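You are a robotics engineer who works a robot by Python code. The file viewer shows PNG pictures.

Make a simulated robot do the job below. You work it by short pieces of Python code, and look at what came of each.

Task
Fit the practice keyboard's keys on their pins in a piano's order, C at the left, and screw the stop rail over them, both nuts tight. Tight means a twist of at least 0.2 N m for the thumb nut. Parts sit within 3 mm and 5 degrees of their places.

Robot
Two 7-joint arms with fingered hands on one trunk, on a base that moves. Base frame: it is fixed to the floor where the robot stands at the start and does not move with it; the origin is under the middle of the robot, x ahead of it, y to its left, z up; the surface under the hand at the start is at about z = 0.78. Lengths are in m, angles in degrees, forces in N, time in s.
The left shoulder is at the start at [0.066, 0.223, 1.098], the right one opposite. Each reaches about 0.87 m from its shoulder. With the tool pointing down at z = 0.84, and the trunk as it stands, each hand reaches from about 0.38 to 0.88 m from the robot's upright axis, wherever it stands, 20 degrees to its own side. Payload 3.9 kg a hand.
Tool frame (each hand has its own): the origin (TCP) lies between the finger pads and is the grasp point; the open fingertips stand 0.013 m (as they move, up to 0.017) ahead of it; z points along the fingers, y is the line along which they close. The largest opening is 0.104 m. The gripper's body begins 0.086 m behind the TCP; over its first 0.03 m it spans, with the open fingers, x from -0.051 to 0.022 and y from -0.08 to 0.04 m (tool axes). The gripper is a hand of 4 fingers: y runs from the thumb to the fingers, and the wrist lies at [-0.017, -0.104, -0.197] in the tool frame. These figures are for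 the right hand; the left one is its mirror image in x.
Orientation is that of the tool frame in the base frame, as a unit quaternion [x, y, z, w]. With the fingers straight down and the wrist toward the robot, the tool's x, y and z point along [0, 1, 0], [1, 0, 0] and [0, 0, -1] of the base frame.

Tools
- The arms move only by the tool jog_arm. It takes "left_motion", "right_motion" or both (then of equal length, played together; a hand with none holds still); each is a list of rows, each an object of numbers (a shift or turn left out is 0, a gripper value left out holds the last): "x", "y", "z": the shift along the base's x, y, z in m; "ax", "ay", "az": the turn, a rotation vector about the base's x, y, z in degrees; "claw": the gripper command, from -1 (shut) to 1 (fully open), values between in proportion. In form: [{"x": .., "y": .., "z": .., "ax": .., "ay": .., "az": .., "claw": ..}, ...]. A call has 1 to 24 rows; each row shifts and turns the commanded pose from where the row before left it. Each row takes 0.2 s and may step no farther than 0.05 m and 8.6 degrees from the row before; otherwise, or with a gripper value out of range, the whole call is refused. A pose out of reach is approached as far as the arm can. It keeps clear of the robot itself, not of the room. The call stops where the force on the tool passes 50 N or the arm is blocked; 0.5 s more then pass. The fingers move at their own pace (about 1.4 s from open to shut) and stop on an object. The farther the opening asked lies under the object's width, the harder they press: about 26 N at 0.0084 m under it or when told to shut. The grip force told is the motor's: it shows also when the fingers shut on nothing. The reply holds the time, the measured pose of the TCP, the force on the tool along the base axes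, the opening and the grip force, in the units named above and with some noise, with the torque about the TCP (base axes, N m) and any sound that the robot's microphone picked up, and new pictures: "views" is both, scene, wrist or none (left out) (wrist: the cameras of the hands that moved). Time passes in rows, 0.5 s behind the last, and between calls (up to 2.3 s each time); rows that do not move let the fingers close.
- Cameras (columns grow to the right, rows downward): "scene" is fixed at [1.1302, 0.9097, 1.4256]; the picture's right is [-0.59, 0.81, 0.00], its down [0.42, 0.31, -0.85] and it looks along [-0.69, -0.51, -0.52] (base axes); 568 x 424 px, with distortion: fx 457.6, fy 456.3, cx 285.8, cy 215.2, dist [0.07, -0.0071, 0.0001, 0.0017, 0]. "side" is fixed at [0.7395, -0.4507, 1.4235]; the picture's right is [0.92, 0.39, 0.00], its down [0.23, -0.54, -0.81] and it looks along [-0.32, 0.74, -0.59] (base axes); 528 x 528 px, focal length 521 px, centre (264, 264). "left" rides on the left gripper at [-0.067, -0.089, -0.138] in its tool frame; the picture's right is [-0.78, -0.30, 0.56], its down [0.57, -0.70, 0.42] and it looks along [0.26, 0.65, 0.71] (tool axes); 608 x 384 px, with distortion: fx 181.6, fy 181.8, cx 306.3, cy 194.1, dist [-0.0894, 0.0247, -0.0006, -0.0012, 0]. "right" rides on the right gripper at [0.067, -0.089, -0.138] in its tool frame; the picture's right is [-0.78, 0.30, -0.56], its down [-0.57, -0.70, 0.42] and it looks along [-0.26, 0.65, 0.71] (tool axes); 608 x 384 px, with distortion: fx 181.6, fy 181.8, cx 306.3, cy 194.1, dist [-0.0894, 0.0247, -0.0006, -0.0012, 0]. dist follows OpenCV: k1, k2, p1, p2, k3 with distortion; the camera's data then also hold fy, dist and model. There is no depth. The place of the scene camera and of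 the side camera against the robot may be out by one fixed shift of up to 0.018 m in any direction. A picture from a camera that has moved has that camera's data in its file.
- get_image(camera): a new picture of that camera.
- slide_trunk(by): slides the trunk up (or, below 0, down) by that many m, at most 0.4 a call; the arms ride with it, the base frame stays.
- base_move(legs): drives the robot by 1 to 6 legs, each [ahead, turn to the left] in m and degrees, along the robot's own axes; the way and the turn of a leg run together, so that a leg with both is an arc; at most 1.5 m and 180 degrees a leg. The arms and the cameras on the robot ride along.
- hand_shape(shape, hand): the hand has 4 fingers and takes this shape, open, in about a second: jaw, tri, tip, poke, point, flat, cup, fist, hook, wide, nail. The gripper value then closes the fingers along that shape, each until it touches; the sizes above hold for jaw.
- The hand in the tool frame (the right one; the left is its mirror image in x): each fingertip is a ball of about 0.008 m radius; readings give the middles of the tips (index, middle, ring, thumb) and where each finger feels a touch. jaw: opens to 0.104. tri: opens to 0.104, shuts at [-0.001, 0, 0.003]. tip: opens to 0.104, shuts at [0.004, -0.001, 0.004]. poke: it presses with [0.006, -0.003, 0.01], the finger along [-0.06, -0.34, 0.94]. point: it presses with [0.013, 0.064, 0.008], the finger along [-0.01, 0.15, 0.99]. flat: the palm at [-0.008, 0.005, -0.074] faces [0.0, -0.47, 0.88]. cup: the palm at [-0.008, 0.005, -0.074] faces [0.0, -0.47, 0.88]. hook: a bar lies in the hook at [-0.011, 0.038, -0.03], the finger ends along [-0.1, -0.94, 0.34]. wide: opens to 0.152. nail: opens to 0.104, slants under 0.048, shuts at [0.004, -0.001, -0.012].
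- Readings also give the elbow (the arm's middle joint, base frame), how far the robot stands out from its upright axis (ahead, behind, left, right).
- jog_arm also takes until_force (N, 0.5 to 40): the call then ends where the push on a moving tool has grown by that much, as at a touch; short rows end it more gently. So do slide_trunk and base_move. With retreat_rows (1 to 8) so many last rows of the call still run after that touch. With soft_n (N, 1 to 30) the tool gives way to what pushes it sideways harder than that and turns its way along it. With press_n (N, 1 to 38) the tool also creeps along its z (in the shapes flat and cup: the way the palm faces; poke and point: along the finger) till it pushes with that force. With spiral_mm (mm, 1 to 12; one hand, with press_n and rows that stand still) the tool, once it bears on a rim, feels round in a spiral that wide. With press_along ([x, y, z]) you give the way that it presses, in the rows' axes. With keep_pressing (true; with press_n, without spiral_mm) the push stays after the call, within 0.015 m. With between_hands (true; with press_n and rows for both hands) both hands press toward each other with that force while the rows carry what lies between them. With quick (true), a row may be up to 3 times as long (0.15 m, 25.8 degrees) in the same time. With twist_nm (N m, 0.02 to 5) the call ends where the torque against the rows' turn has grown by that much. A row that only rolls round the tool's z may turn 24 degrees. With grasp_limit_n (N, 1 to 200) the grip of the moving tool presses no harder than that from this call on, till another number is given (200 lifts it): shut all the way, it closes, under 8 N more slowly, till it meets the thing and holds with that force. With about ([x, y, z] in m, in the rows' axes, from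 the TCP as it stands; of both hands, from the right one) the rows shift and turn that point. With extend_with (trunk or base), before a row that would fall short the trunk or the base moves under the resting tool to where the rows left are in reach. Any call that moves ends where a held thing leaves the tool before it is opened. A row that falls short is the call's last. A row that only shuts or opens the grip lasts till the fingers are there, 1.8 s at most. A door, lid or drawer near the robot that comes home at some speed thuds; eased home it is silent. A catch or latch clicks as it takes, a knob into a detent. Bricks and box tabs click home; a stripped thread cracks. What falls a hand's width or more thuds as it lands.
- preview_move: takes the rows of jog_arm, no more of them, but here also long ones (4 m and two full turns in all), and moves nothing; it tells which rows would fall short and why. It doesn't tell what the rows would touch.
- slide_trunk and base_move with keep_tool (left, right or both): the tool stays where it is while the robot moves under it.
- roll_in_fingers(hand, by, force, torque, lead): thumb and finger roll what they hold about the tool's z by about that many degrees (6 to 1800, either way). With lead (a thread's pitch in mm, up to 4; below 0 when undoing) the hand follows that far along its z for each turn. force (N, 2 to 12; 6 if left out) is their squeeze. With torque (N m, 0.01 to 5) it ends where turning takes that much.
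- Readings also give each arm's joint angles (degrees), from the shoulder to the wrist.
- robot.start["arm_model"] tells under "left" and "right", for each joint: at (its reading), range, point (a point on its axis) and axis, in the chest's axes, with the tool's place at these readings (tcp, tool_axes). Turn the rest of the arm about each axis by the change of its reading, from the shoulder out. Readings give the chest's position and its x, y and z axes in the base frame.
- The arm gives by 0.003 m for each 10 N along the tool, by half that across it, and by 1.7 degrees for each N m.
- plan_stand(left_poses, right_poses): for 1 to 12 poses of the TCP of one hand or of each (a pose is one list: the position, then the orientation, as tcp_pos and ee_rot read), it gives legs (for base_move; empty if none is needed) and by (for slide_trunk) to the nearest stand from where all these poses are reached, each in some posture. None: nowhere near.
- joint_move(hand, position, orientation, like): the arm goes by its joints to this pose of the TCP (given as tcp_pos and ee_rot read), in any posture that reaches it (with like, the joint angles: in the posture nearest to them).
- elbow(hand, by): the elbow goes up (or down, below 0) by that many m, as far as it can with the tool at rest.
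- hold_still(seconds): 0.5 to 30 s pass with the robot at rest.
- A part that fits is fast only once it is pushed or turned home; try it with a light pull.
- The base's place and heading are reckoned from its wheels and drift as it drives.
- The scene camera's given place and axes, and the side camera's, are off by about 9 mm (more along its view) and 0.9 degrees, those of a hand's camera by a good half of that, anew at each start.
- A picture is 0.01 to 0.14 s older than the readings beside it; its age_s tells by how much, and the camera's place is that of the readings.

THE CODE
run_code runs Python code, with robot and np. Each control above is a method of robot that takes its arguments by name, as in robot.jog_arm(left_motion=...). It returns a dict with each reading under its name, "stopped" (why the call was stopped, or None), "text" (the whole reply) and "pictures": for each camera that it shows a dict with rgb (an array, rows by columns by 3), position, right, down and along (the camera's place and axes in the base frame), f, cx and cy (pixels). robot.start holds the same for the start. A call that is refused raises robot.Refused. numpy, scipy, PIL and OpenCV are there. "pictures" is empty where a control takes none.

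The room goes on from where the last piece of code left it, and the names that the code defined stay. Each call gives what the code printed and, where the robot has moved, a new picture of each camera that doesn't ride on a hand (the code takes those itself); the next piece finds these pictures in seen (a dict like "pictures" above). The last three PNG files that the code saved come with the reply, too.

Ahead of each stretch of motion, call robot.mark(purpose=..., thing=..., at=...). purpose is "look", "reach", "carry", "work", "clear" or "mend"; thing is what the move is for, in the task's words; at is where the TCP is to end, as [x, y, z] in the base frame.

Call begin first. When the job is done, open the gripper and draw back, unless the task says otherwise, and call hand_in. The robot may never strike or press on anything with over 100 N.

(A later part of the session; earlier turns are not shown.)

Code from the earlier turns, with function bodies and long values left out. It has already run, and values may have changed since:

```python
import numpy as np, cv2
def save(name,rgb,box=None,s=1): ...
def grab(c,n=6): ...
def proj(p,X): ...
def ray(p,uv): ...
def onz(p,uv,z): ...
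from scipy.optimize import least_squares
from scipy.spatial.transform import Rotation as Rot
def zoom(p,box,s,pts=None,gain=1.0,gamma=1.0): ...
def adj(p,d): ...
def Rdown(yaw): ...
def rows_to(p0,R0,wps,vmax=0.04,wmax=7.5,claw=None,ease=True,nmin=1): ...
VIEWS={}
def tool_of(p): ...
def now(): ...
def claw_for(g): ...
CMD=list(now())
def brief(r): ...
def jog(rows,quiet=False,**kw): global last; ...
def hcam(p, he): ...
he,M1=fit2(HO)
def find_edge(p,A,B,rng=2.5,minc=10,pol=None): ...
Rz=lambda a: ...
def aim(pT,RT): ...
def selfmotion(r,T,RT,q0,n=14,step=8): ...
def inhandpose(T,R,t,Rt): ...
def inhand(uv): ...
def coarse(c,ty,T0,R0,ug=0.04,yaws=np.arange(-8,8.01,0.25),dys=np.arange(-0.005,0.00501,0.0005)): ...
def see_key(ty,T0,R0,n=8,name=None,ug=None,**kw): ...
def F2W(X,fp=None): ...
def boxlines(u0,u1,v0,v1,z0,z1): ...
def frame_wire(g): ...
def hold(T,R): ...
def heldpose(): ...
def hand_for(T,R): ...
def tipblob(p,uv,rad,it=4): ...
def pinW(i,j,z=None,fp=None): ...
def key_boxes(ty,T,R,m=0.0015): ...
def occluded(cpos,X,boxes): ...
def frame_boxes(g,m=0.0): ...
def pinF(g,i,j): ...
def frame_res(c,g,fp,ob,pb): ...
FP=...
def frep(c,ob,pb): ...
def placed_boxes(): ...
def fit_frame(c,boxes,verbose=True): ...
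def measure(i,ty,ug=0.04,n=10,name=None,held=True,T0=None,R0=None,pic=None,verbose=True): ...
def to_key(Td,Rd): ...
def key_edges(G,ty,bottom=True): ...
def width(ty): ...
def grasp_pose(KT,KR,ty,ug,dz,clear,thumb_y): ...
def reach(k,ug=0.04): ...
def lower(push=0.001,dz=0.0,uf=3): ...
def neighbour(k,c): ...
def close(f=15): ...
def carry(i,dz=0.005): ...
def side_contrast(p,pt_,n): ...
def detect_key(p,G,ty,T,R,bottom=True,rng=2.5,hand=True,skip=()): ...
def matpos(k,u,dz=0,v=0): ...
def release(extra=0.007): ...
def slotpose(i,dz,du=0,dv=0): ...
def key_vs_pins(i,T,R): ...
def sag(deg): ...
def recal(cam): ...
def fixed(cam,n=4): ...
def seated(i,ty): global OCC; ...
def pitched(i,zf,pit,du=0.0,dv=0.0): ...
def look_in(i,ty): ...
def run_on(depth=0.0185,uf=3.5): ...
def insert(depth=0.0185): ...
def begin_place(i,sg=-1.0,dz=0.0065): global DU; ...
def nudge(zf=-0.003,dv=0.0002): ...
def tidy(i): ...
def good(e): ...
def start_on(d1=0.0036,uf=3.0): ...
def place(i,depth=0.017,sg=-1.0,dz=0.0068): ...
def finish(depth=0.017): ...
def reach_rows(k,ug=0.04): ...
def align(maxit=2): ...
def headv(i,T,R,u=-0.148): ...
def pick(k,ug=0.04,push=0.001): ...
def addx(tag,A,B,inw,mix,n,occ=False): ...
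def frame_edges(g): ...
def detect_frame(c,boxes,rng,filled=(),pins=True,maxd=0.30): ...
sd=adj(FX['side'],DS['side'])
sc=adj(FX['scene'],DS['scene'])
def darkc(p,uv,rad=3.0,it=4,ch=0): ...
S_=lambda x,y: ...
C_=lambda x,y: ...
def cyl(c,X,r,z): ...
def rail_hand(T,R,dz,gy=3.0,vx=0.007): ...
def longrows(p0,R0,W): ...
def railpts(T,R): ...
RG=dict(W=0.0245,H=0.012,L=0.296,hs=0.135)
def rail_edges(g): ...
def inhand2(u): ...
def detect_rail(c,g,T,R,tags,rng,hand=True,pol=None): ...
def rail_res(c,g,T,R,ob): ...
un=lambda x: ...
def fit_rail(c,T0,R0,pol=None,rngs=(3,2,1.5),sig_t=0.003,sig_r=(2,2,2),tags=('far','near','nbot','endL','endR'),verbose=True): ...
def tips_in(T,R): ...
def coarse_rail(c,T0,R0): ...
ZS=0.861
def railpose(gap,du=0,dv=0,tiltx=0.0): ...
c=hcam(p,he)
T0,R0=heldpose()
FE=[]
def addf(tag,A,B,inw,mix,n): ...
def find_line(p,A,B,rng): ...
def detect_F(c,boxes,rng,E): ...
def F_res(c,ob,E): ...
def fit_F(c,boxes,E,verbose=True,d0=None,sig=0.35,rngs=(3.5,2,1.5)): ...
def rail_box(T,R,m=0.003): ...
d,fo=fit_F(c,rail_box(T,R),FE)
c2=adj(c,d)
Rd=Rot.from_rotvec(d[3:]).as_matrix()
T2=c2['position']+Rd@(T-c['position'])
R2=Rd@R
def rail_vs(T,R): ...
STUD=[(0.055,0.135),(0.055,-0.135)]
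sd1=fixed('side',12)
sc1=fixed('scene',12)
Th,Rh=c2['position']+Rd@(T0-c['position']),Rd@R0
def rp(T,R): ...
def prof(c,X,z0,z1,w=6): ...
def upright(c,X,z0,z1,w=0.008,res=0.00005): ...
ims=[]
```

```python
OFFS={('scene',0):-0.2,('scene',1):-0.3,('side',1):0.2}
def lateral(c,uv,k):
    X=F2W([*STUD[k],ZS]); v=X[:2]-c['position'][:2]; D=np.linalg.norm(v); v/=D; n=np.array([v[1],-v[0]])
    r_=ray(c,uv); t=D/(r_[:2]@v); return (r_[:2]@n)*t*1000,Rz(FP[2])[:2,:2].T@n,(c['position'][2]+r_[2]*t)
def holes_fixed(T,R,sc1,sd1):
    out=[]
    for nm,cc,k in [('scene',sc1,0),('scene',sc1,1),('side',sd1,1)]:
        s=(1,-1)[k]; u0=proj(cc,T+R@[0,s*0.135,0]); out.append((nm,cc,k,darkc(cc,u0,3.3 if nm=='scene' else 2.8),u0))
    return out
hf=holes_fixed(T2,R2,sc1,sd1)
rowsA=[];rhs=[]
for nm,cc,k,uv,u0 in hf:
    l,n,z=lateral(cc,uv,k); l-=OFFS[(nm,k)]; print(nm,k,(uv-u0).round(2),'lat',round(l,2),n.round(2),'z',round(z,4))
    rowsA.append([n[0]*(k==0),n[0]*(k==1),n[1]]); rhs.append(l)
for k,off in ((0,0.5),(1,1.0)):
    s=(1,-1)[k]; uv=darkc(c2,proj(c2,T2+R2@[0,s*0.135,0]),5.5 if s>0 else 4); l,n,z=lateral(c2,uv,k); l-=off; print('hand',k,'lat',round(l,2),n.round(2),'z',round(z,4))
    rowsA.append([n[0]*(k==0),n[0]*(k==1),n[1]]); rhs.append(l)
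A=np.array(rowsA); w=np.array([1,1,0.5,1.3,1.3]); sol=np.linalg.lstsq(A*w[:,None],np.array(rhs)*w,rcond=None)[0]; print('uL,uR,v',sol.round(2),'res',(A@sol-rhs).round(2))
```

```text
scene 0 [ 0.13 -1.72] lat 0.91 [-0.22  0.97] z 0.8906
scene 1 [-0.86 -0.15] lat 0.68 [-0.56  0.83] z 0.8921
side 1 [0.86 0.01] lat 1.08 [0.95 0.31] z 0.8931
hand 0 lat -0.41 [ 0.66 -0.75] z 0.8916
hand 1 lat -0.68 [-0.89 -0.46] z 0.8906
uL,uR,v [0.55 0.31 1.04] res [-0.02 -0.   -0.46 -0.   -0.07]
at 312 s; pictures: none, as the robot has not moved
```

```python
FE2=[]
for i,tag,uv,n in fo:
    _,A,B,inw,mix=FE[i]; Xf=Rz(FP[2]).T@(onz(c2,uv,A[2])-F2W((A+B)/2)); k=0 if abs((B-A)[1])>abs((B-A)[0]) else 1
    s=np.zeros(3); s[k]=Xf[k]; FE2.append((tag,A+s,B+s,inw,mix))
HO=(0.5,1.0); RS_={}
def see_rail(pic=True,holes=(0,1)):
    p=grab('right',12); c=hcam(p,he); T0,R0=heldpose(); sc1=fixed('scene',8); sd1=fixed('side',8)
    d,fo=fit_F(c,rail_box(T0,R0,0.004),FE2,sig=0.25,verbose=False); c2=adj(c,d); Rd=Rot.from_rotvec(d[3:]).as_matrix()
    Th,Rh=c2['position']+Rd@(T0-c['position']),Rd@R0
    A=[];b=[];w=[];Z={0:[],1:[]};ims=[];H={}
    for k in (0,1):
        s=(1,-1)[k]; u0=proj(c2,Th+Rh@[0,s*0.135,0]); uv=darkc(c2,darkc(c2,u0,7.5 if s>0 else 5),5.5 if s>0 else 4); l,n,z=lateral(c2,uv,k); H[k]=onz(c2,uv,z)
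        A.append([n[0]*(k==0),n[0]*(k==1),n[1]]); b.append(l-HO[k]); w.append(1.3); Z[k].append(z); ims.append((c2,uv))
    for nm,cc,k in [('scene',sc1,0),('scene',sc1,1),('side',sd1,1)]:
        uv=darkc(cc,proj(cc,H[k]),3.3 if nm=='scene' else 2.8); l,n,z=lateral(cc,uv,k)
        A.append([n[0]*(k==0),n[0]*(k==1),n[1]]); b.append(l-OFFS[(nm,k)]); w.append(1 if nm=='scene' else 0.4); Z[k].append(z); ims.append((cc,uv))
    A,b,w=np.array(A),np.array(b),np.array(w); sol=np.linalg.lstsq(A*w[:,None],b*w,rcond=None)[0]
    gap=[(np.array(Z[k])-RG['H']-ZS)*1000 for k in (0,1)]
    print('  uL,uR,v',sol.round(2),'res',(A@sol-b).round(2),'gaps L',gap[0].round(1),'R',gap[1].round(1),'| edges',len(fo),'corr',(d[:3]*1000).round(1),'| by grip',rail_vs(Th,Rh)[0].round(1).tolist())
    RS_.update(sol=sol,gap=np.array([gap[0][:2].mean(),gap[1][:2].mean()]),c=c2)
    if pic:
        save('a.png',np.vstack([np.hstack([zoom(cc,(int(u[0])-18,int(u[1])-14,int(u[0])+18,int(u[1])+22),8.4,[u] if m else None,gamma=0.7) for cc,u in ims]) for m in (0,1)]))
    return sol
def rail_step(sol,dz,gain=0.7,n=1,dtilt=0.0):
    """rows that take out the offsets (about the rail's middle) and go down by dz"""
    d=Rz(FP[2])@np.array([-(sol[0]+sol[1])/2000*gain,-sol[2]/1000*gain,0]); az=np.degrees((sol[0]-sol[1])/270)*gain
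    rows=[dict(z=float(dz/n)) for _ in range(n)]; rows[0].update(x=float(d[0]),y=float(d[1]),az=float(az),ax=float(dtilt)); return rows
rows=rail_step(sol,-0.0165,0.8,4); 
for w_,z in zip(rows,(-0.005,-0.006,-0.0035,-0.002)): w_['z']=z
r=jog(rows+[dict(x=0.0)],until_force=2.5)
sol=see_rail()
```

```text
t 312.9 tcp [0.4872 0.6825 0.8788] yaw -0.55 tilt [ 5.77 -1.16] | cmd-meas [0.4 0.4 2.3] F [-0.1, -0.4, -0.4] T [0.01, 0.0, -0.02] gap 0.0198 grip 14.7 stop None
   right_fingertips: [[0.0083, 0.0187, 0.0043], [-0.0105, 0.0182, 0.004], [-0.0309, 0.0162, -0.0007], [-0.0001, -0.0193, 0.0027]]
   right_touch: [[0.0096, 0.0145, 0.0043], [-0.0109, 0.0119, 0.0026], [-0.0297, 0.0099, 0.0001], [-0.0004, -0.0124, 0.0026]]
   right_joint angles: [88.3, 36.7, -71.0, 88.6, 55.7, -97.1, 104.6]
   right joints allow a turn about the tool's z of: [60.0, -150.0]
  uL,uR,v [ 0.23 -1.78  0.67] res [-0.02  0.   -0.09  0.07  0.29] gaps L [2.4 2.2] R [3.4 6.  6.6] | edges 61 corr [-0.7  0.7 -0.9] | by grip [[-1.0, 0.2, 4.0], [-1.0, 0.2, 2.7]]
at 313 s; pictures: scene, side, a.png
```

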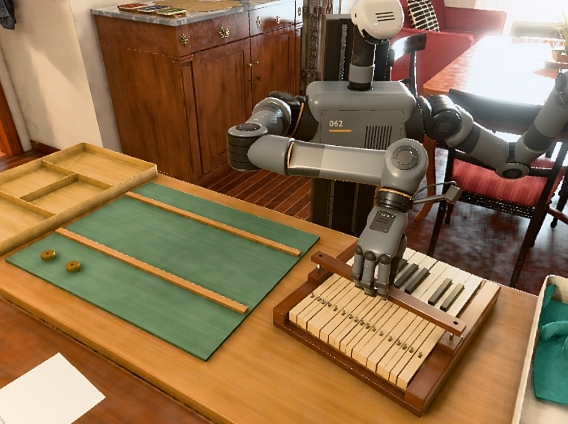

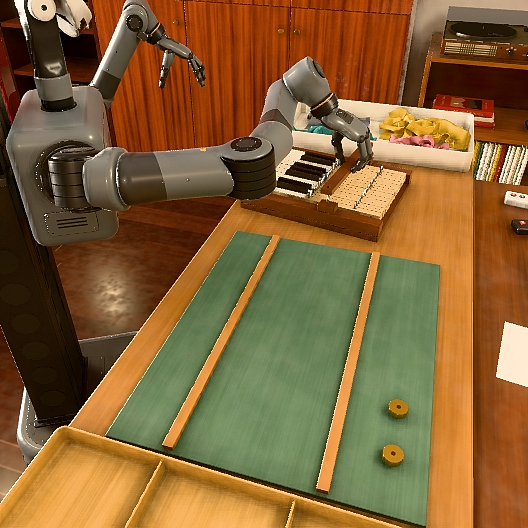

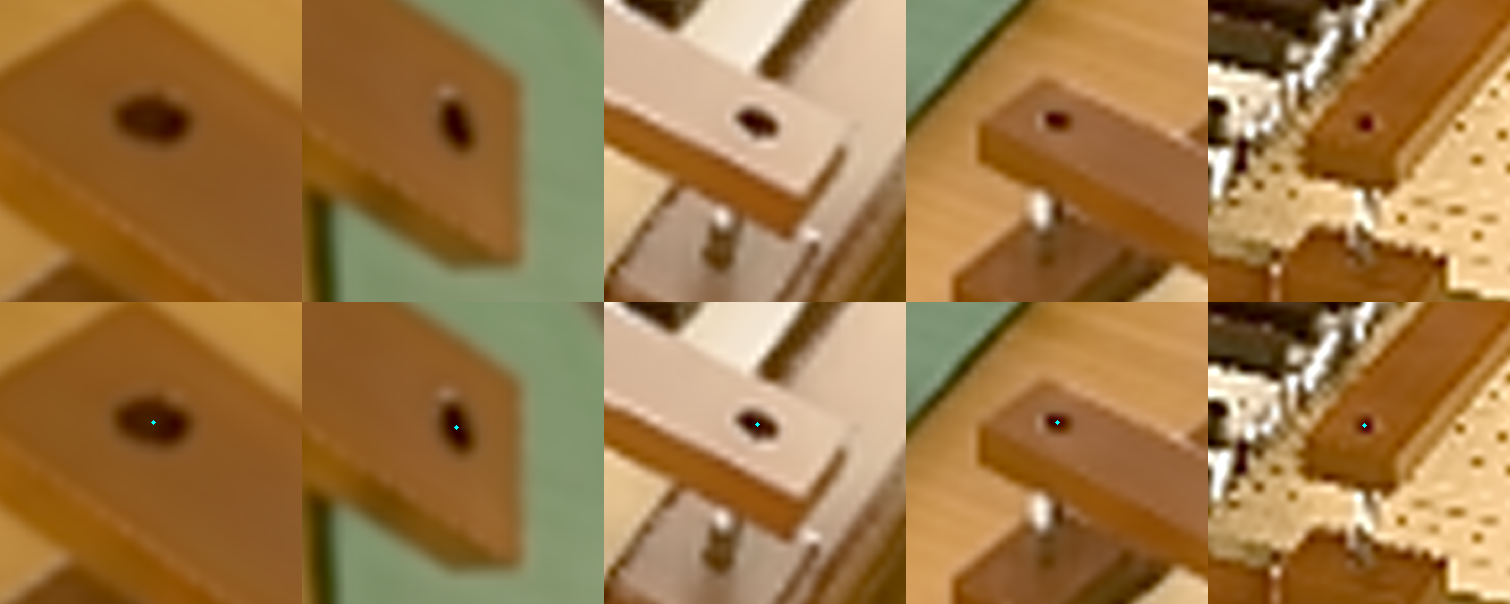

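```python
r=jog(rail_step(sol,-0.0017,0.8,1)+[dict(x=0.0)],until_force=2.5,quiet=True); print(r['stopped'],r['right_ft_force'],r['right_ft_torque'])
sol=see_rail()
```

```text
None [0.3, 0.1, -1.0] [-0.01, 0.01, -0.03]
  uL,uR,v [ 1.07 -0.13  0.51] res [ 0.02 -0.01  0.09 -0.06 -0.37] gaps L [ 0.2 -0.6] R [3.1 5.2 5.7] | edges 61 corr [-0.9  0.3 -1.7] | by grip [[-0.3, -0.3, 2.4], [-0.3, -0.3, 1.2]]
at 313 s; pictures: scene, side, a.png
```

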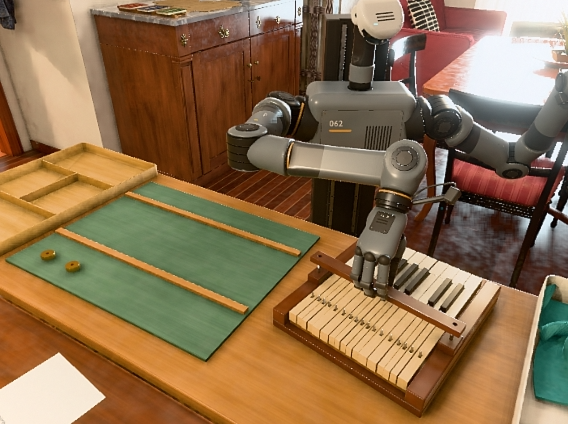

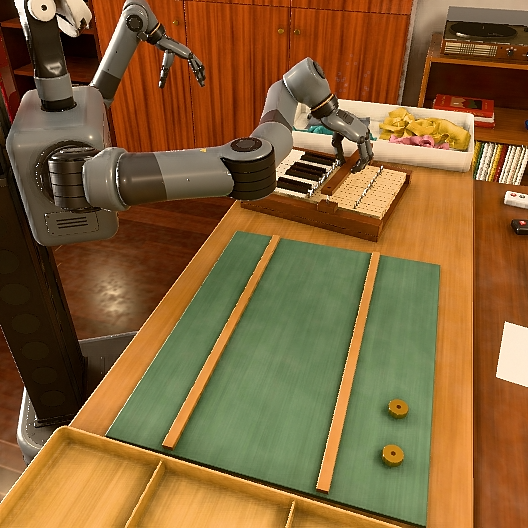

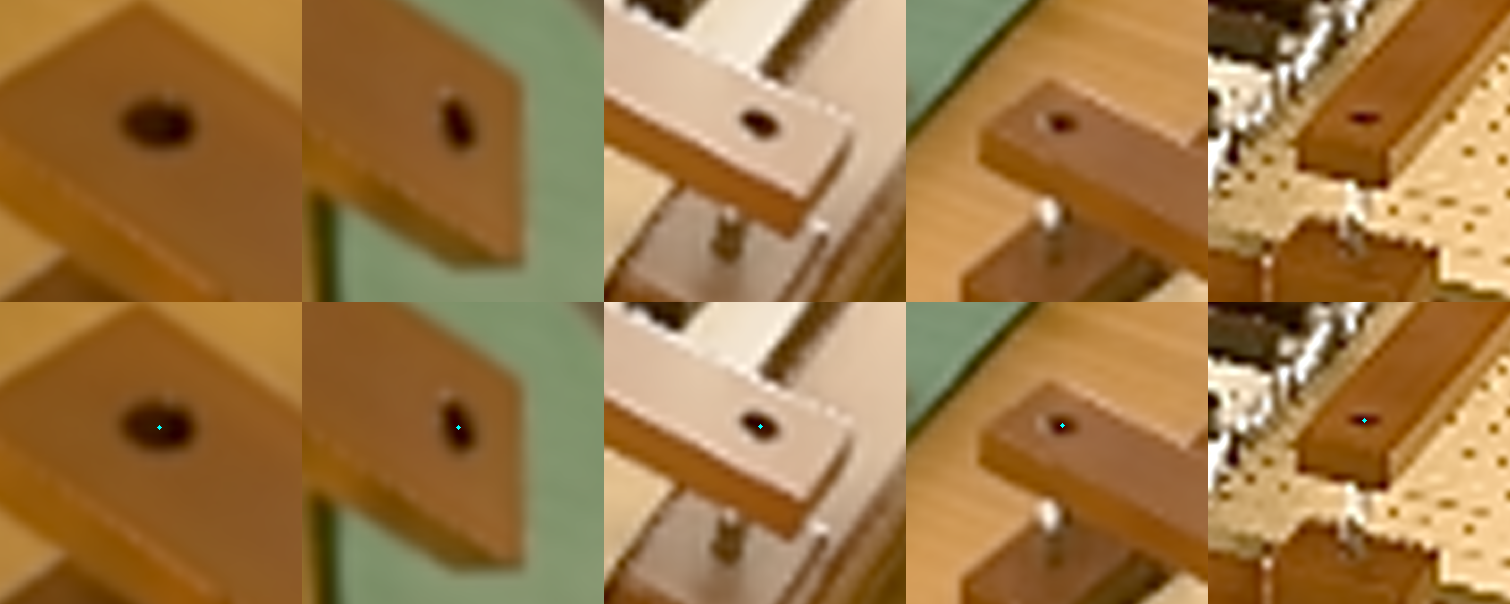

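```python
rows=rail_step(sol,-0.003,0.8,3); rows[0]['z']=-0.0005; rows[1]['z']=-0.0012; rows[2]['z']=-0.0013
r=jog(rows+[dict(x=0.0)],until_force=2.5,quiet=True); print(r['stopped'],r['right_ft_force'],r['right_ft_torque'])
sol=see_rail()
```

```text
None [0.5, -0.1, -0.5] [0.0, -0.02, 0.0]
  uL,uR,v [-0.91  1.03 -0.45] res [ 0.01  0.03  0.03 -0.01  0.29] gaps L [-4.1 -1.9] R [1.  1.6 2.2] | edges 61 corr [-1.4  0.9 -2.4] | by grip [[-1.6, -0.8, -0.4], [0.7, -0.8, -1.5]]
at 314 s; pictures: scene, side, a.png
```

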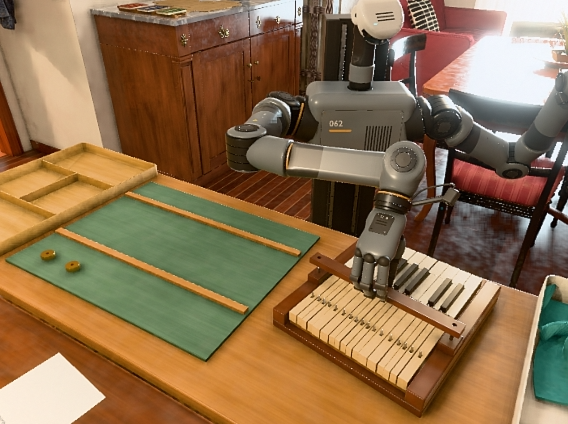

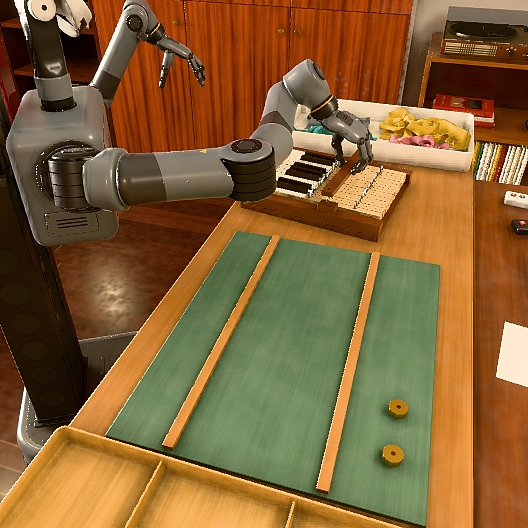

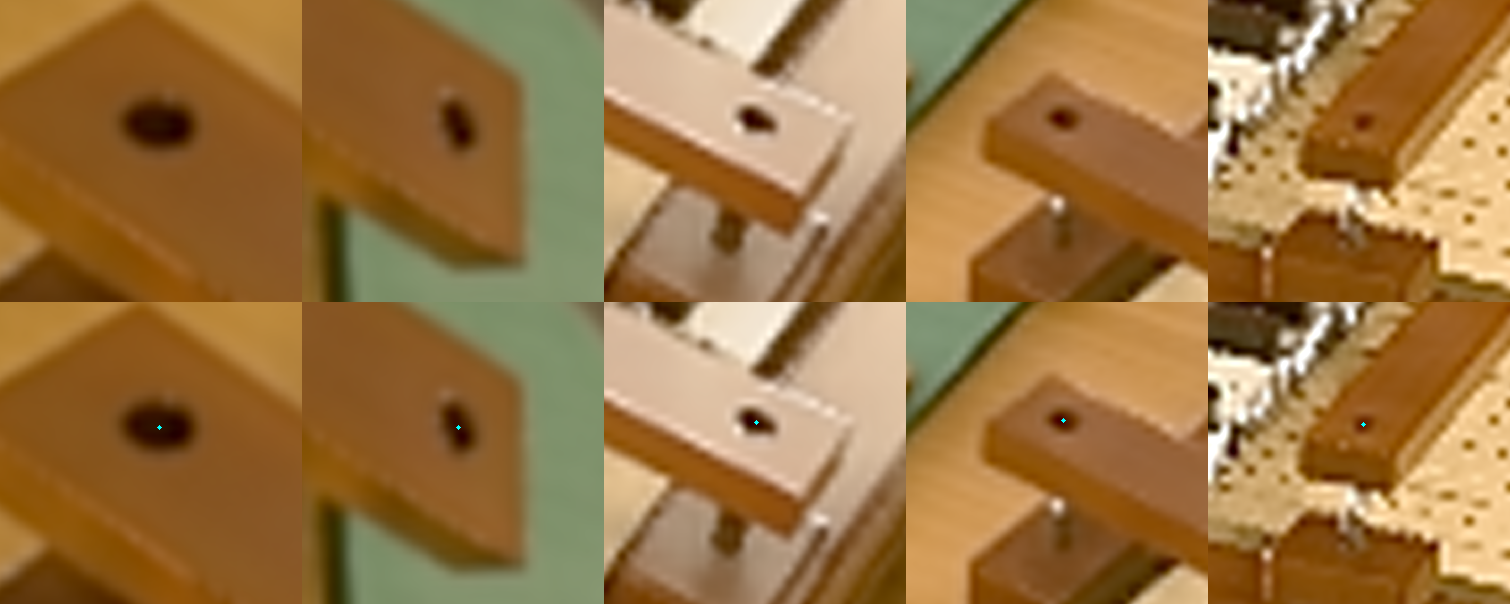

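```python
rows=rail_step(sol,-0.004,0.42,3); rows[0]['z']=-0.0008; rows[1]['z']=-0.0015; rows[2]['z']=-0.0017; print(rows[0])
r=jog(rows+[dict(x=0.0)],until_force=2.5,quiet=True); print(r['stopped'],r['right_ft_force'],r['right_ft_torque'])
sol=see_rail()
```

```text
{'z': -0.0008, 'x': -1.089499093235559e-05, 'y': 0.00018897804975312728, 'az': -0.1722576546679501, 'ax': 0.0}
None [0.4, 0.4, -0.1] [0.03, 0.0, -0.02]
  uL,uR,v [-1.33 -0.47  0.17] res [ 0.01 -0.02  0.07 -0.05 -0.38] gaps L [-8.7 -6.4] R [-5.  -2.8 -2.4] | edges 61 corr [-1.6  0.1 -0.5] | by grip [[-2.2, -0.3, -5.4], [-0.1, -0.3, -6.4]]
at 316 s; pictures: scene, side, a.png
```

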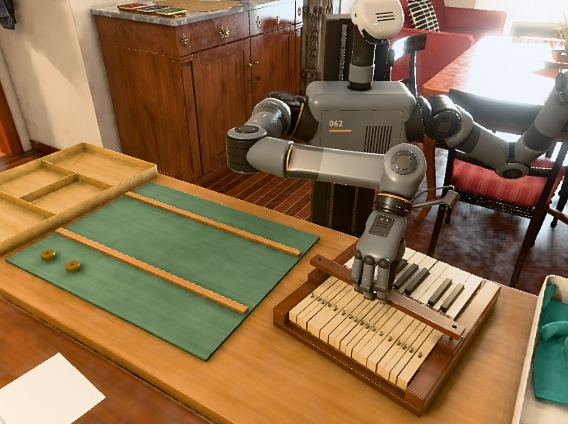

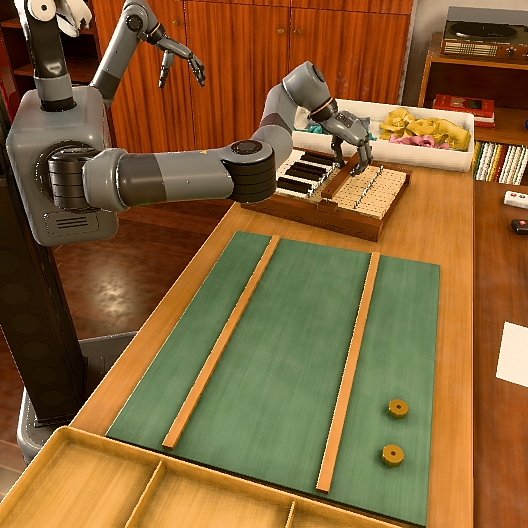

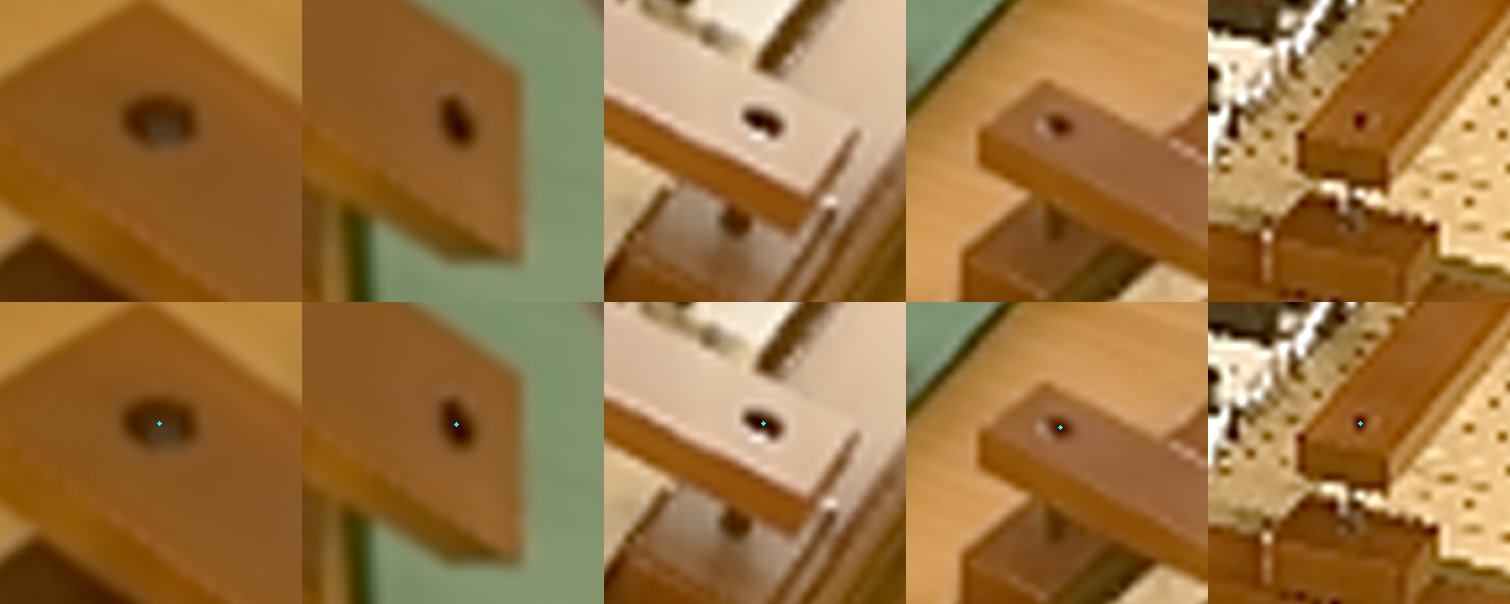

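```python
rows=[dict(x=0.0006,z=-0.004),dict(z=-0.0045),dict(z=-0.0045),dict(z=-0.0025),dict(z=-0.0015),dict(z=-0.0012),dict(z=-0.001),dict(x=0.0),dict(x=0.0)]
r=jog(rows,until_force=3.5)
sc1=fixed('scene',8); sd1=fixed('side',8); p=grab('right',10); c=hcam(p,he)
d,fo=fit_F(c,rail_box(*heldpose(),0.004),FE2,sig=0.25); c2=adj(c,d)
Ts,Rs=railpose(-0.023)
ims=[]
for cc,k in [(c2,0),(c2,1),(sc1,0),(sc1,1),(sd1,1)]:
    u=proj(cc,F2W([*STUD[k],0.849])); b=(int(u[0])-18,int(u[1])-16,int(u[0])+18,int(u[1])+20)
    ims.append(np.vstack([zoom(cc,b,8.4,gamma=0.7),zoom(cc,b,8.4,proj(cc,rp(Ts,Rs)),gamma=0.7)]))
save('a.png',np.hstack(ims))
```

```text
t 317.4 tcp [0.488  0.682  0.8532] yaw 0.08 tilt [ 5.86 -1.01] | cmd-meas [0.4 0.1 0. ] F [0.0, 0.2, 0.6] T [0.04, 0.02, 0.02] gap 0.0195 grip 14.7 stop None
   right_mean force: [0.08, -0.8, 2.32]
   right_fingertips: [[0.0083, 0.0187, 0.0043], [-0.011, 0.018, 0.0042], [-0.0309, 0.0162, -0.0007], [-0.0001, -0.0193, 0.0027]]
   right_touch: [[0.0092, 0.0133, 0.004], [-0.0108, 0.0111, 0.0033], [-0.0303, 0.0108, 0.0001], [-0.0011, -0.0128, 0.0028]]
   right_joint angles: [85.7, 36.7, -72.0, 89.6, 53.5, -95.3, 105.6]
   right joints allow a turn about the tool's z of: [60.0, -150.0]
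  frame n 48 corr [-1.13  1.05 -2.35] [ 0.18 -0.34 -0.22] sd [0.22 0.34 0.17] [0.08 0.07 0.05] {'oL': (7, 0.02), 'oR': (3, 0.1), 'cB': (2, 0.06), 'kL': (10, -0.06), 'kRt': (3, -0.05), 'rear': (6, -0.02), 'plate': (6, 0.01), 'gap': (11, 0.03)}
at 317 s; pictures: scene, side, a.png
```

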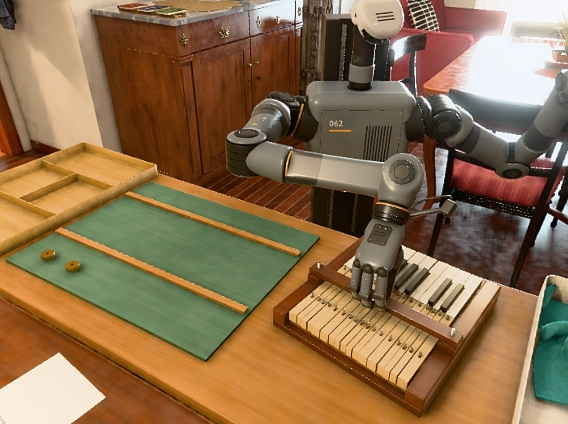

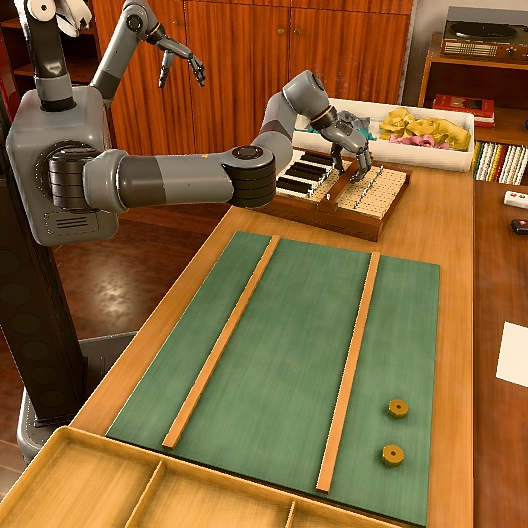

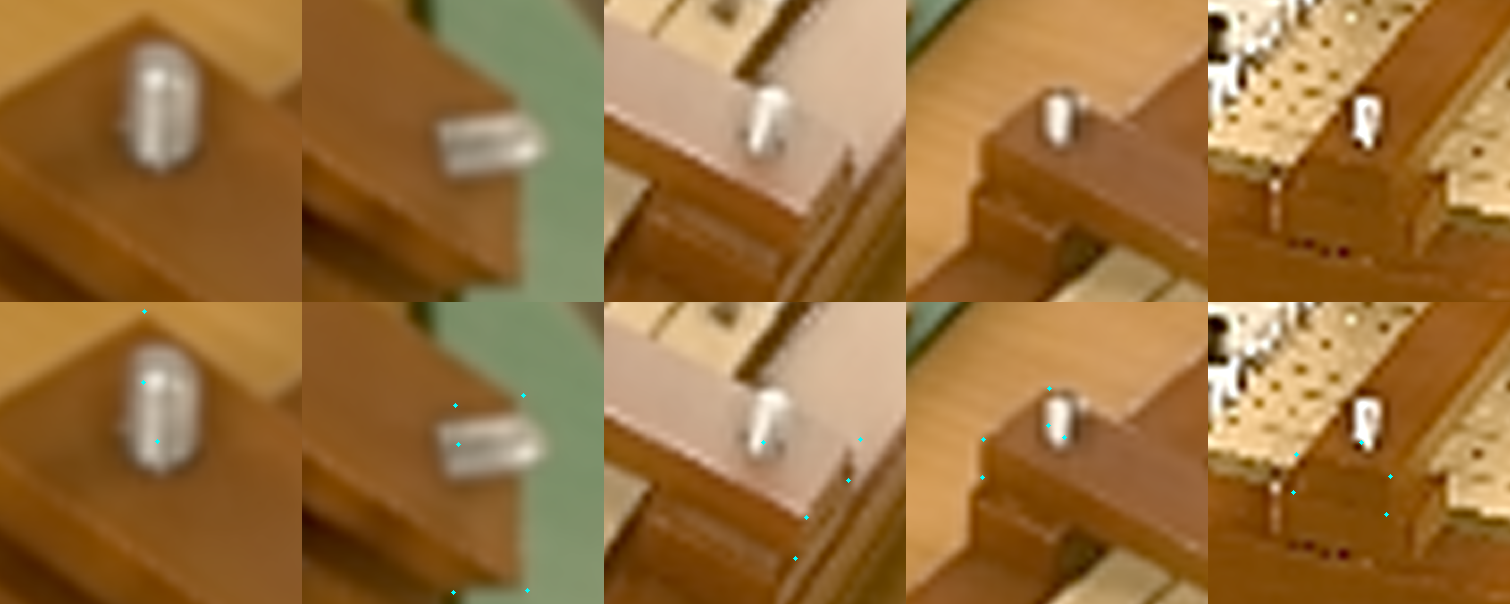

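```python
VIEWS['r2']=p
robot.mark(purpose='clear',thing='stop rail (let go)',at=[float(v) for v in now()[0]])
r=jog([dict(claw=claw_for(0.036))],quiet=True)
N1=np.array([0.7275,0.0760,0.8010]); N2=np.array([0.7345,-0.0032,0.8007])
NY=10.0; RN=Rdown(NY)
pT=N1+[0,0,0.04]-RN@np.array([0.004,-0.001,0])
p0,R0=CMD[0].copy(),CMD[1].copy()
robot.mark(purpose='reach',thing='first thumb nut',at=[float(v) for v in pT-[0,0,0.04]])
W=[(p0+[0,-0.002,0.03],R0),(np.array([0.53,0.56,0.915]),Rot.from_matrix([R0,RN]).mean().as_matrix()),(pT+[-0.025,0.06,0.03],RN),(pT,RN)]
rows=rows_to(p0,R0,W,vmax=0.04)+[dict(x=0.0)]; rows[3]['claw']=claw_for(0.06); print(len(rows))
print(robot.preview_move(right_motion=rows)['text'][:60])
r=jog(rows)
r=robot.hand_shape(shape='tip',hand='right'); last=r; brief(r)
p=grab('right',12); c=hcam(p,he); VIEWS['n0']=p
save('a.png',zoom(c,(180,100,480,384),4.4,np.vstack([cyl(c,N1,0.014,N1[2]),proj(c,N1[None])]),gamma=0.8))
```

```text
21
every row is in reach
right fingertips at the last pose, as 
t 323.4 tcp [0.7305 0.072  0.8405] yaw 9.99 tilt [-0.11 -0.2 ] | cmd-meas [-1.3  0.2  0.5] F [-0.8, 0.3, -0.2] T [-0.02, 0.0, -0.03] gap 0.0601 grip 0.0 stop None
   right_fingertips: [[0.01, 0.0377, 0.0043], [-0.0111, 0.0377, 0.003], [-0.0333, 0.0383, 0.0002], [-0.0008, -0.0394, 0.0027]]
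   right_joint angles: [53.5, 114.1, -67.7, 91.6, 96.1, -43.1, 24.8]
   right joints allow a turn about the tool's z of: [130.0, -70.0]
t 324.3 tcp [0.7304 0.0718 0.8402] yaw 9.95 tilt [-0.13 -0.23] | cmd-meas [-1.2  0.5  0.8] F [0.2, 0.3, 0.1] T [0.02, 0.0, -0.01] gap 0.0917 grip 0.0 stop None
   right_fingertips: [[0.0118, 0.0579, 0.0031], [-0.0109, -0.0035, -0.0411], [-0.0307, -0.0072, -0.0492], [-0.0008, -0.0605, 0.0008]]
   right_joint angles: [53.4, 114.2, -67.7, 91.6, 96.1, -43.0, 24.9]
at 325 s; pictures: scene, side, a.png
```

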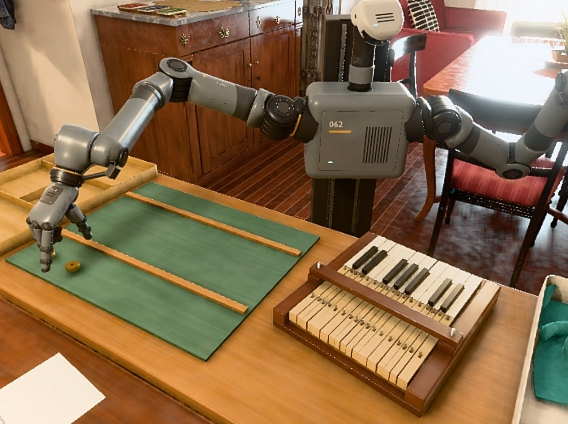

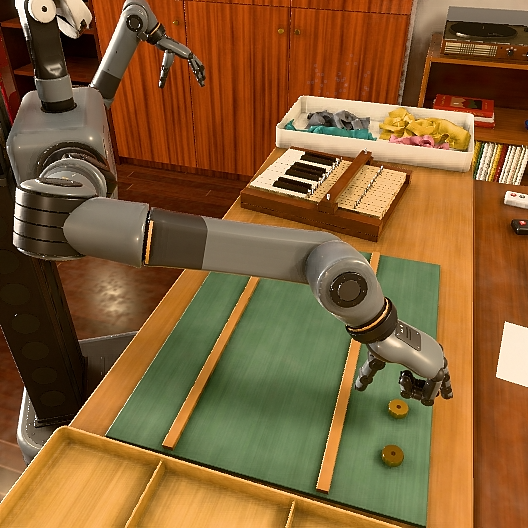

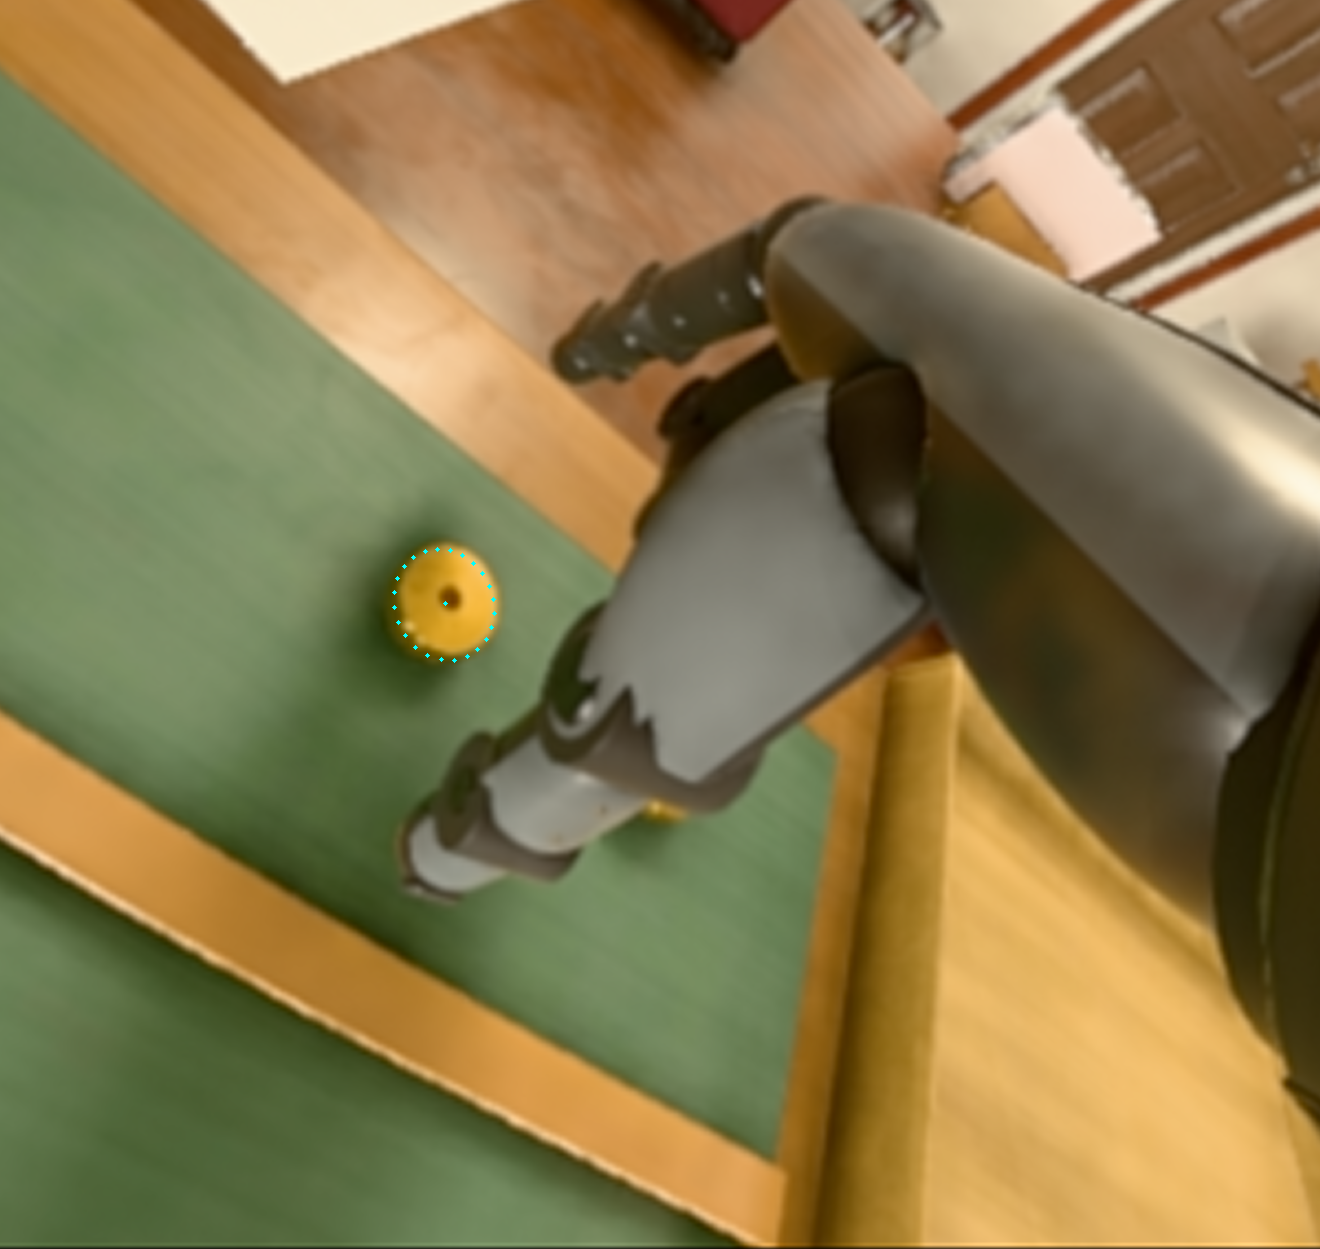

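```python
VT=np.array([0.00065,-0.00095,-0.0014])   # true place in the hand minus seen place, tool axes
NR=0.014
def fit_nut(c,X0,R=None,zfix=True,verbose=True,mask=None,rngs=(3,2,1.5),amin=None):
    """centre of the nut's top face, from its rim (far side) and its hole"""
    R=np.eye(3) if R is None else R; X=X0.copy()
    for rng in rngs:
        ob=[]
        for a in np.radians(np.arange(0,360,15)):
            n=R@np.array([np.cos(a),np.sin(a),0]); t_=R@np.array([-np.sin(a),np.cos(a),0]); Q=X+n*NR
            if n@(c['position']-Q)>0.0*np.linalg.norm(c['position']-Q): continue      # there the side face shows, not the outline
            if mask is not None and mask(proj(c,Q)): continue
            e=find_edge(c,Q-t_*0.0013,Q+t_*0.0013,rng,12,(Q-n*0.003,(1.0,0.5,-0.5)))
            if e is not None: ob.append((a,e[0],e[1]))
        uh=darkc(c,proj(c,X),4.5)
        def rs(x):
            Xn=X0+x; return np.r_[[(proj(c,Xn+R@np.array([np.cos(a),np.sin(a),0])*NR)-u)@n/0.3 for a,u,n in ob],(proj(c,Xn)-uh)/0.2,x[2]/(0.0001 if zfix else 0.002)]
        S=least_squares(rs,X-X0,x_scale=0.001,loss='soft_l1'); X=X0+S.x
    if verbose: print('  nut',X.round(4),'rim n',len(ob),'res',(S.fun[:len(ob)]*0.3).round(1),'hole',(proj(c,X)-uh).round(2))
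    return X,[o[1] for o in ob]+[uh]
Xn,pts=fit_nut(c,N1)
PC=np.array([0.0043,-0.0005,0.0035])
def nut_hand(X,R,depth=0.004): return X-[0,0,depth]-R@(PC-VT)
pg=nut_hand(Xn,RN); print(pg)
tg=aim(pg,RN); tg=(tg[0],CMD[1])
d=tg[0]-CMD[0]; print(d*1000)
rows=[dict(x=float(d[0]*0.6),y=float(d[1]*0.6),z=float(d[2]*0.15),claw=claw_for(0.038)),dict(x=float(d[0]*0.4),y=float(d[1]*0.4),z=float(d[2]*0.25)),dict(z=float(d[2]*0.25)),dict(z=float(d[2]*0.17)),dict(z=float(d[2]*0.10)),dict(z=float(d[2]*0.08)),dict(x=0.0)]
r=jog(rows)
p=grab('right',10); c=hcam(p,he); t,Rt=tool_of(p)
Xn2,pts=fit_nut(c,Xn); print('nut top in the tool',((Rt.T@(Xn2-t)+VT)*1000).round(1))
save('a.png',zoom(c,(240,160,380,300),8,pts,gamma=0.8))
```

```text
nut [0.7293 0.076  0.801 ] rim n 13 res [-0.1 -0.   0.2  0.2  0.3  0.3  0.1 -0.  -0.   0.1  0.   0.  -0. ] hole [-0.06  0.05]
[0.7294462  0.07231141 0.80189329]
[ -1.03531224   0.50961863 -38.30390239]
t 329.0 tcp [0.7284 0.0743 0.8004] yaw 9.89 tilt [-0.09 -0.21] | cmd-meas [-0.2 -1.5  2.3] F [0.0, -0.4, 0.2] T [-0.01, 0.0, -0.01] gap 0.0357 grip 0.0 stop None
   right_fingertips: [[0.0088, 0.0246, 0.005], [-0.0116, -0.0034, -0.0457], [-0.03, -0.007, -0.0536], [0.0004, -0.0265, 0.0023]]
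   right_joint angles: [50.3, 112.9, -70.0, 92.8, 93.4, -37.4, 28.0]
   right joints allow a turn about the tool's z of: [130.0, -70.0]
  nut [0.7274 0.0772 0.801 ] rim n 10 res [ 0.  -0.1 -0.1  0.1 -0.  -0.2 -0.2 -0.3  0.7  0.1] hole [0.07 0.58]
nut top in the tool [ 3.7 -1.4 -2. ]
at 329 s; pictures: scene, side, a.png
```

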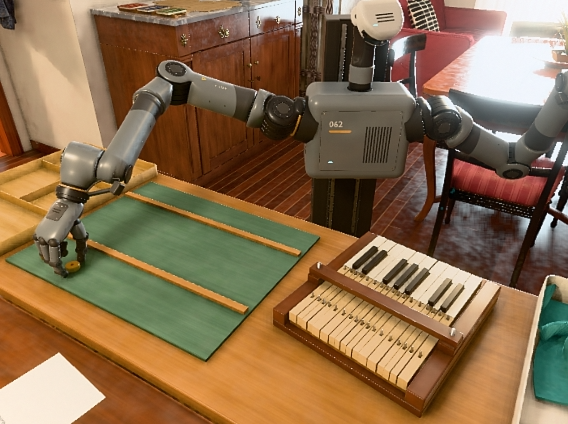

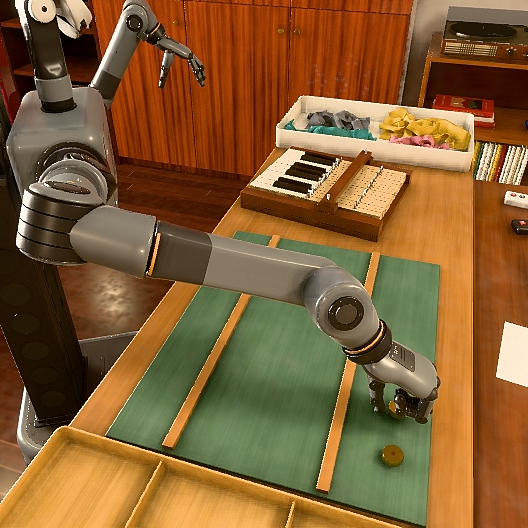

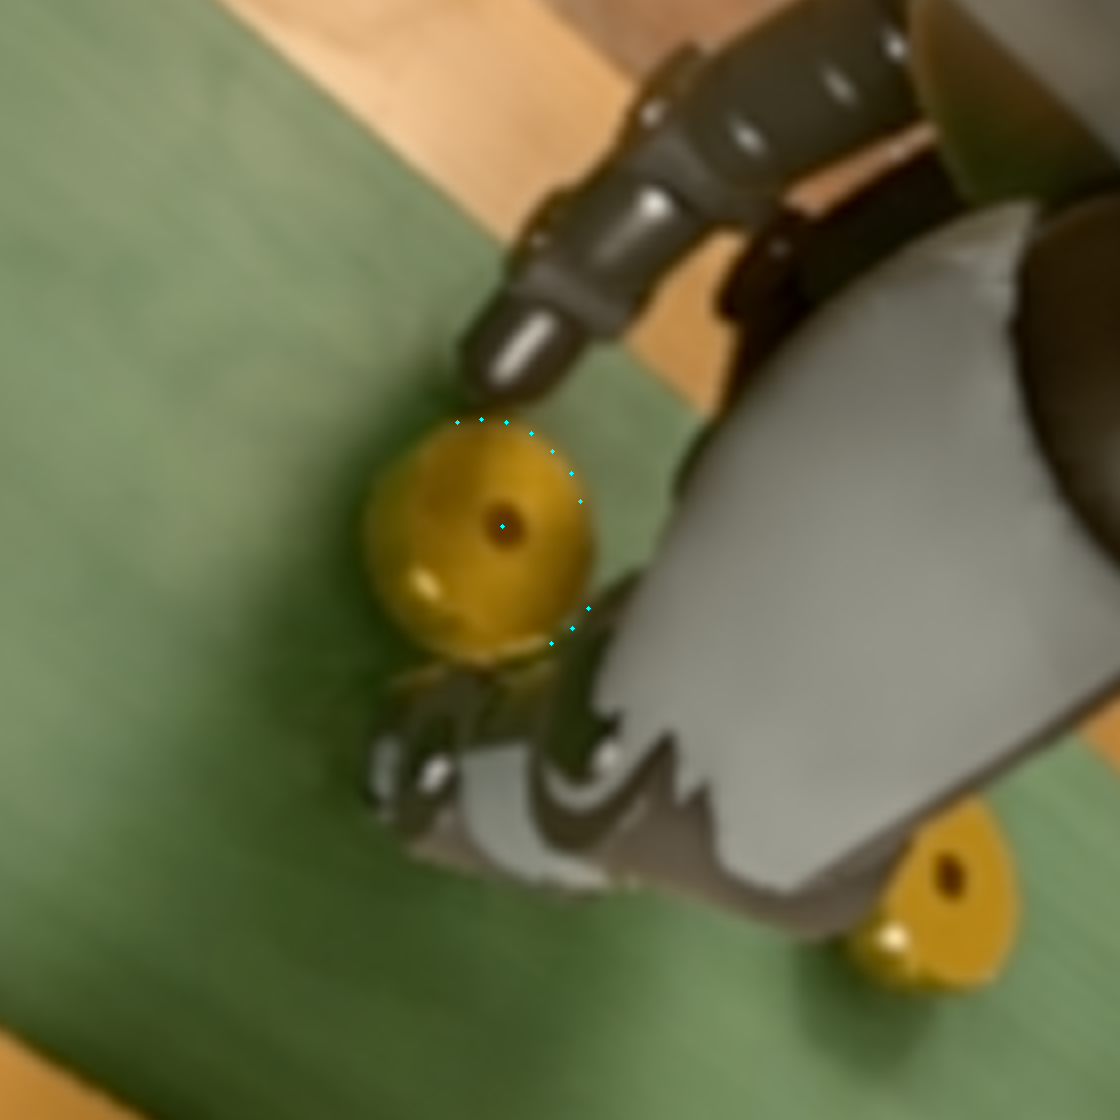

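```python
r=jog([dict(claw=-1),dict(x=0.0)],grasp_limit_n=12)
p=grab('right',12); c=hcam(p,he); t,Rt=tool_of(p); VIEWS['n1']=p
def thumbmask(u): return u[1]>232 and u[0]>285
Xn3,pts=fit_nut(c,Xn2,mask=thumbmask); print('nut top in the tool',((Rt.T@(Xn3-t)+VT)*1000).round(1))
sc1=fixed('scene',8); sd1=fixed('side',8)
u=proj(sc1,Xn3); u2=proj(sd1,Xn3)
save('a.png',np.hstack([zoom(c,(260,180,340,260),8,pts,gamma=0.8),zoom(sc1,(int(u[0])-20,int(u[1])-20,int(u[0])+20,int(u[1])+20),16,cyl(sc1,Xn3,0.014,0.801),gamma=0.8)]))
```

```text
t 330.3 tcp [0.7283 0.0741 0.8003] yaw 9.88 tilt [-0.1  -0.19] | cmd-meas [-0.2 -1.4  2.4] F [0.1, 0.2, -0.1] T [0.0, 0.03, 0.01] gap 0.0215 grip 12.1 stop None
   right_mean force: [0.16, 0.1, 0.39]
   right_fingertips: [[0.0076, 0.0149, 0.0042], [-0.0113, -0.0027, -0.0495], [-0.0305, -0.007, -0.0592], [-0.0025, -0.0194, 0.0026]]
   right_touch: [[0.0068, 0.0104, 0.0038], -, -, [-0.0001, -0.0147, 0.0019]]
   right_joint angles: [50.3, 112.9, -70.0, 92.8, 93.4, -37.4, 28.0]
   right joints allow a turn about the tool's z of: [130.0, -70.0]
  nut [0.7269 0.0763 0.801 ] rim n 6 res [ 0.1  0.8 -1.2  0.8  0.9 -0. ] hole [-0.21  0.28]
nut top in the tool [ 3.  -1.9 -2.1]
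at 330 s; pictures: scene, side, a.png
```

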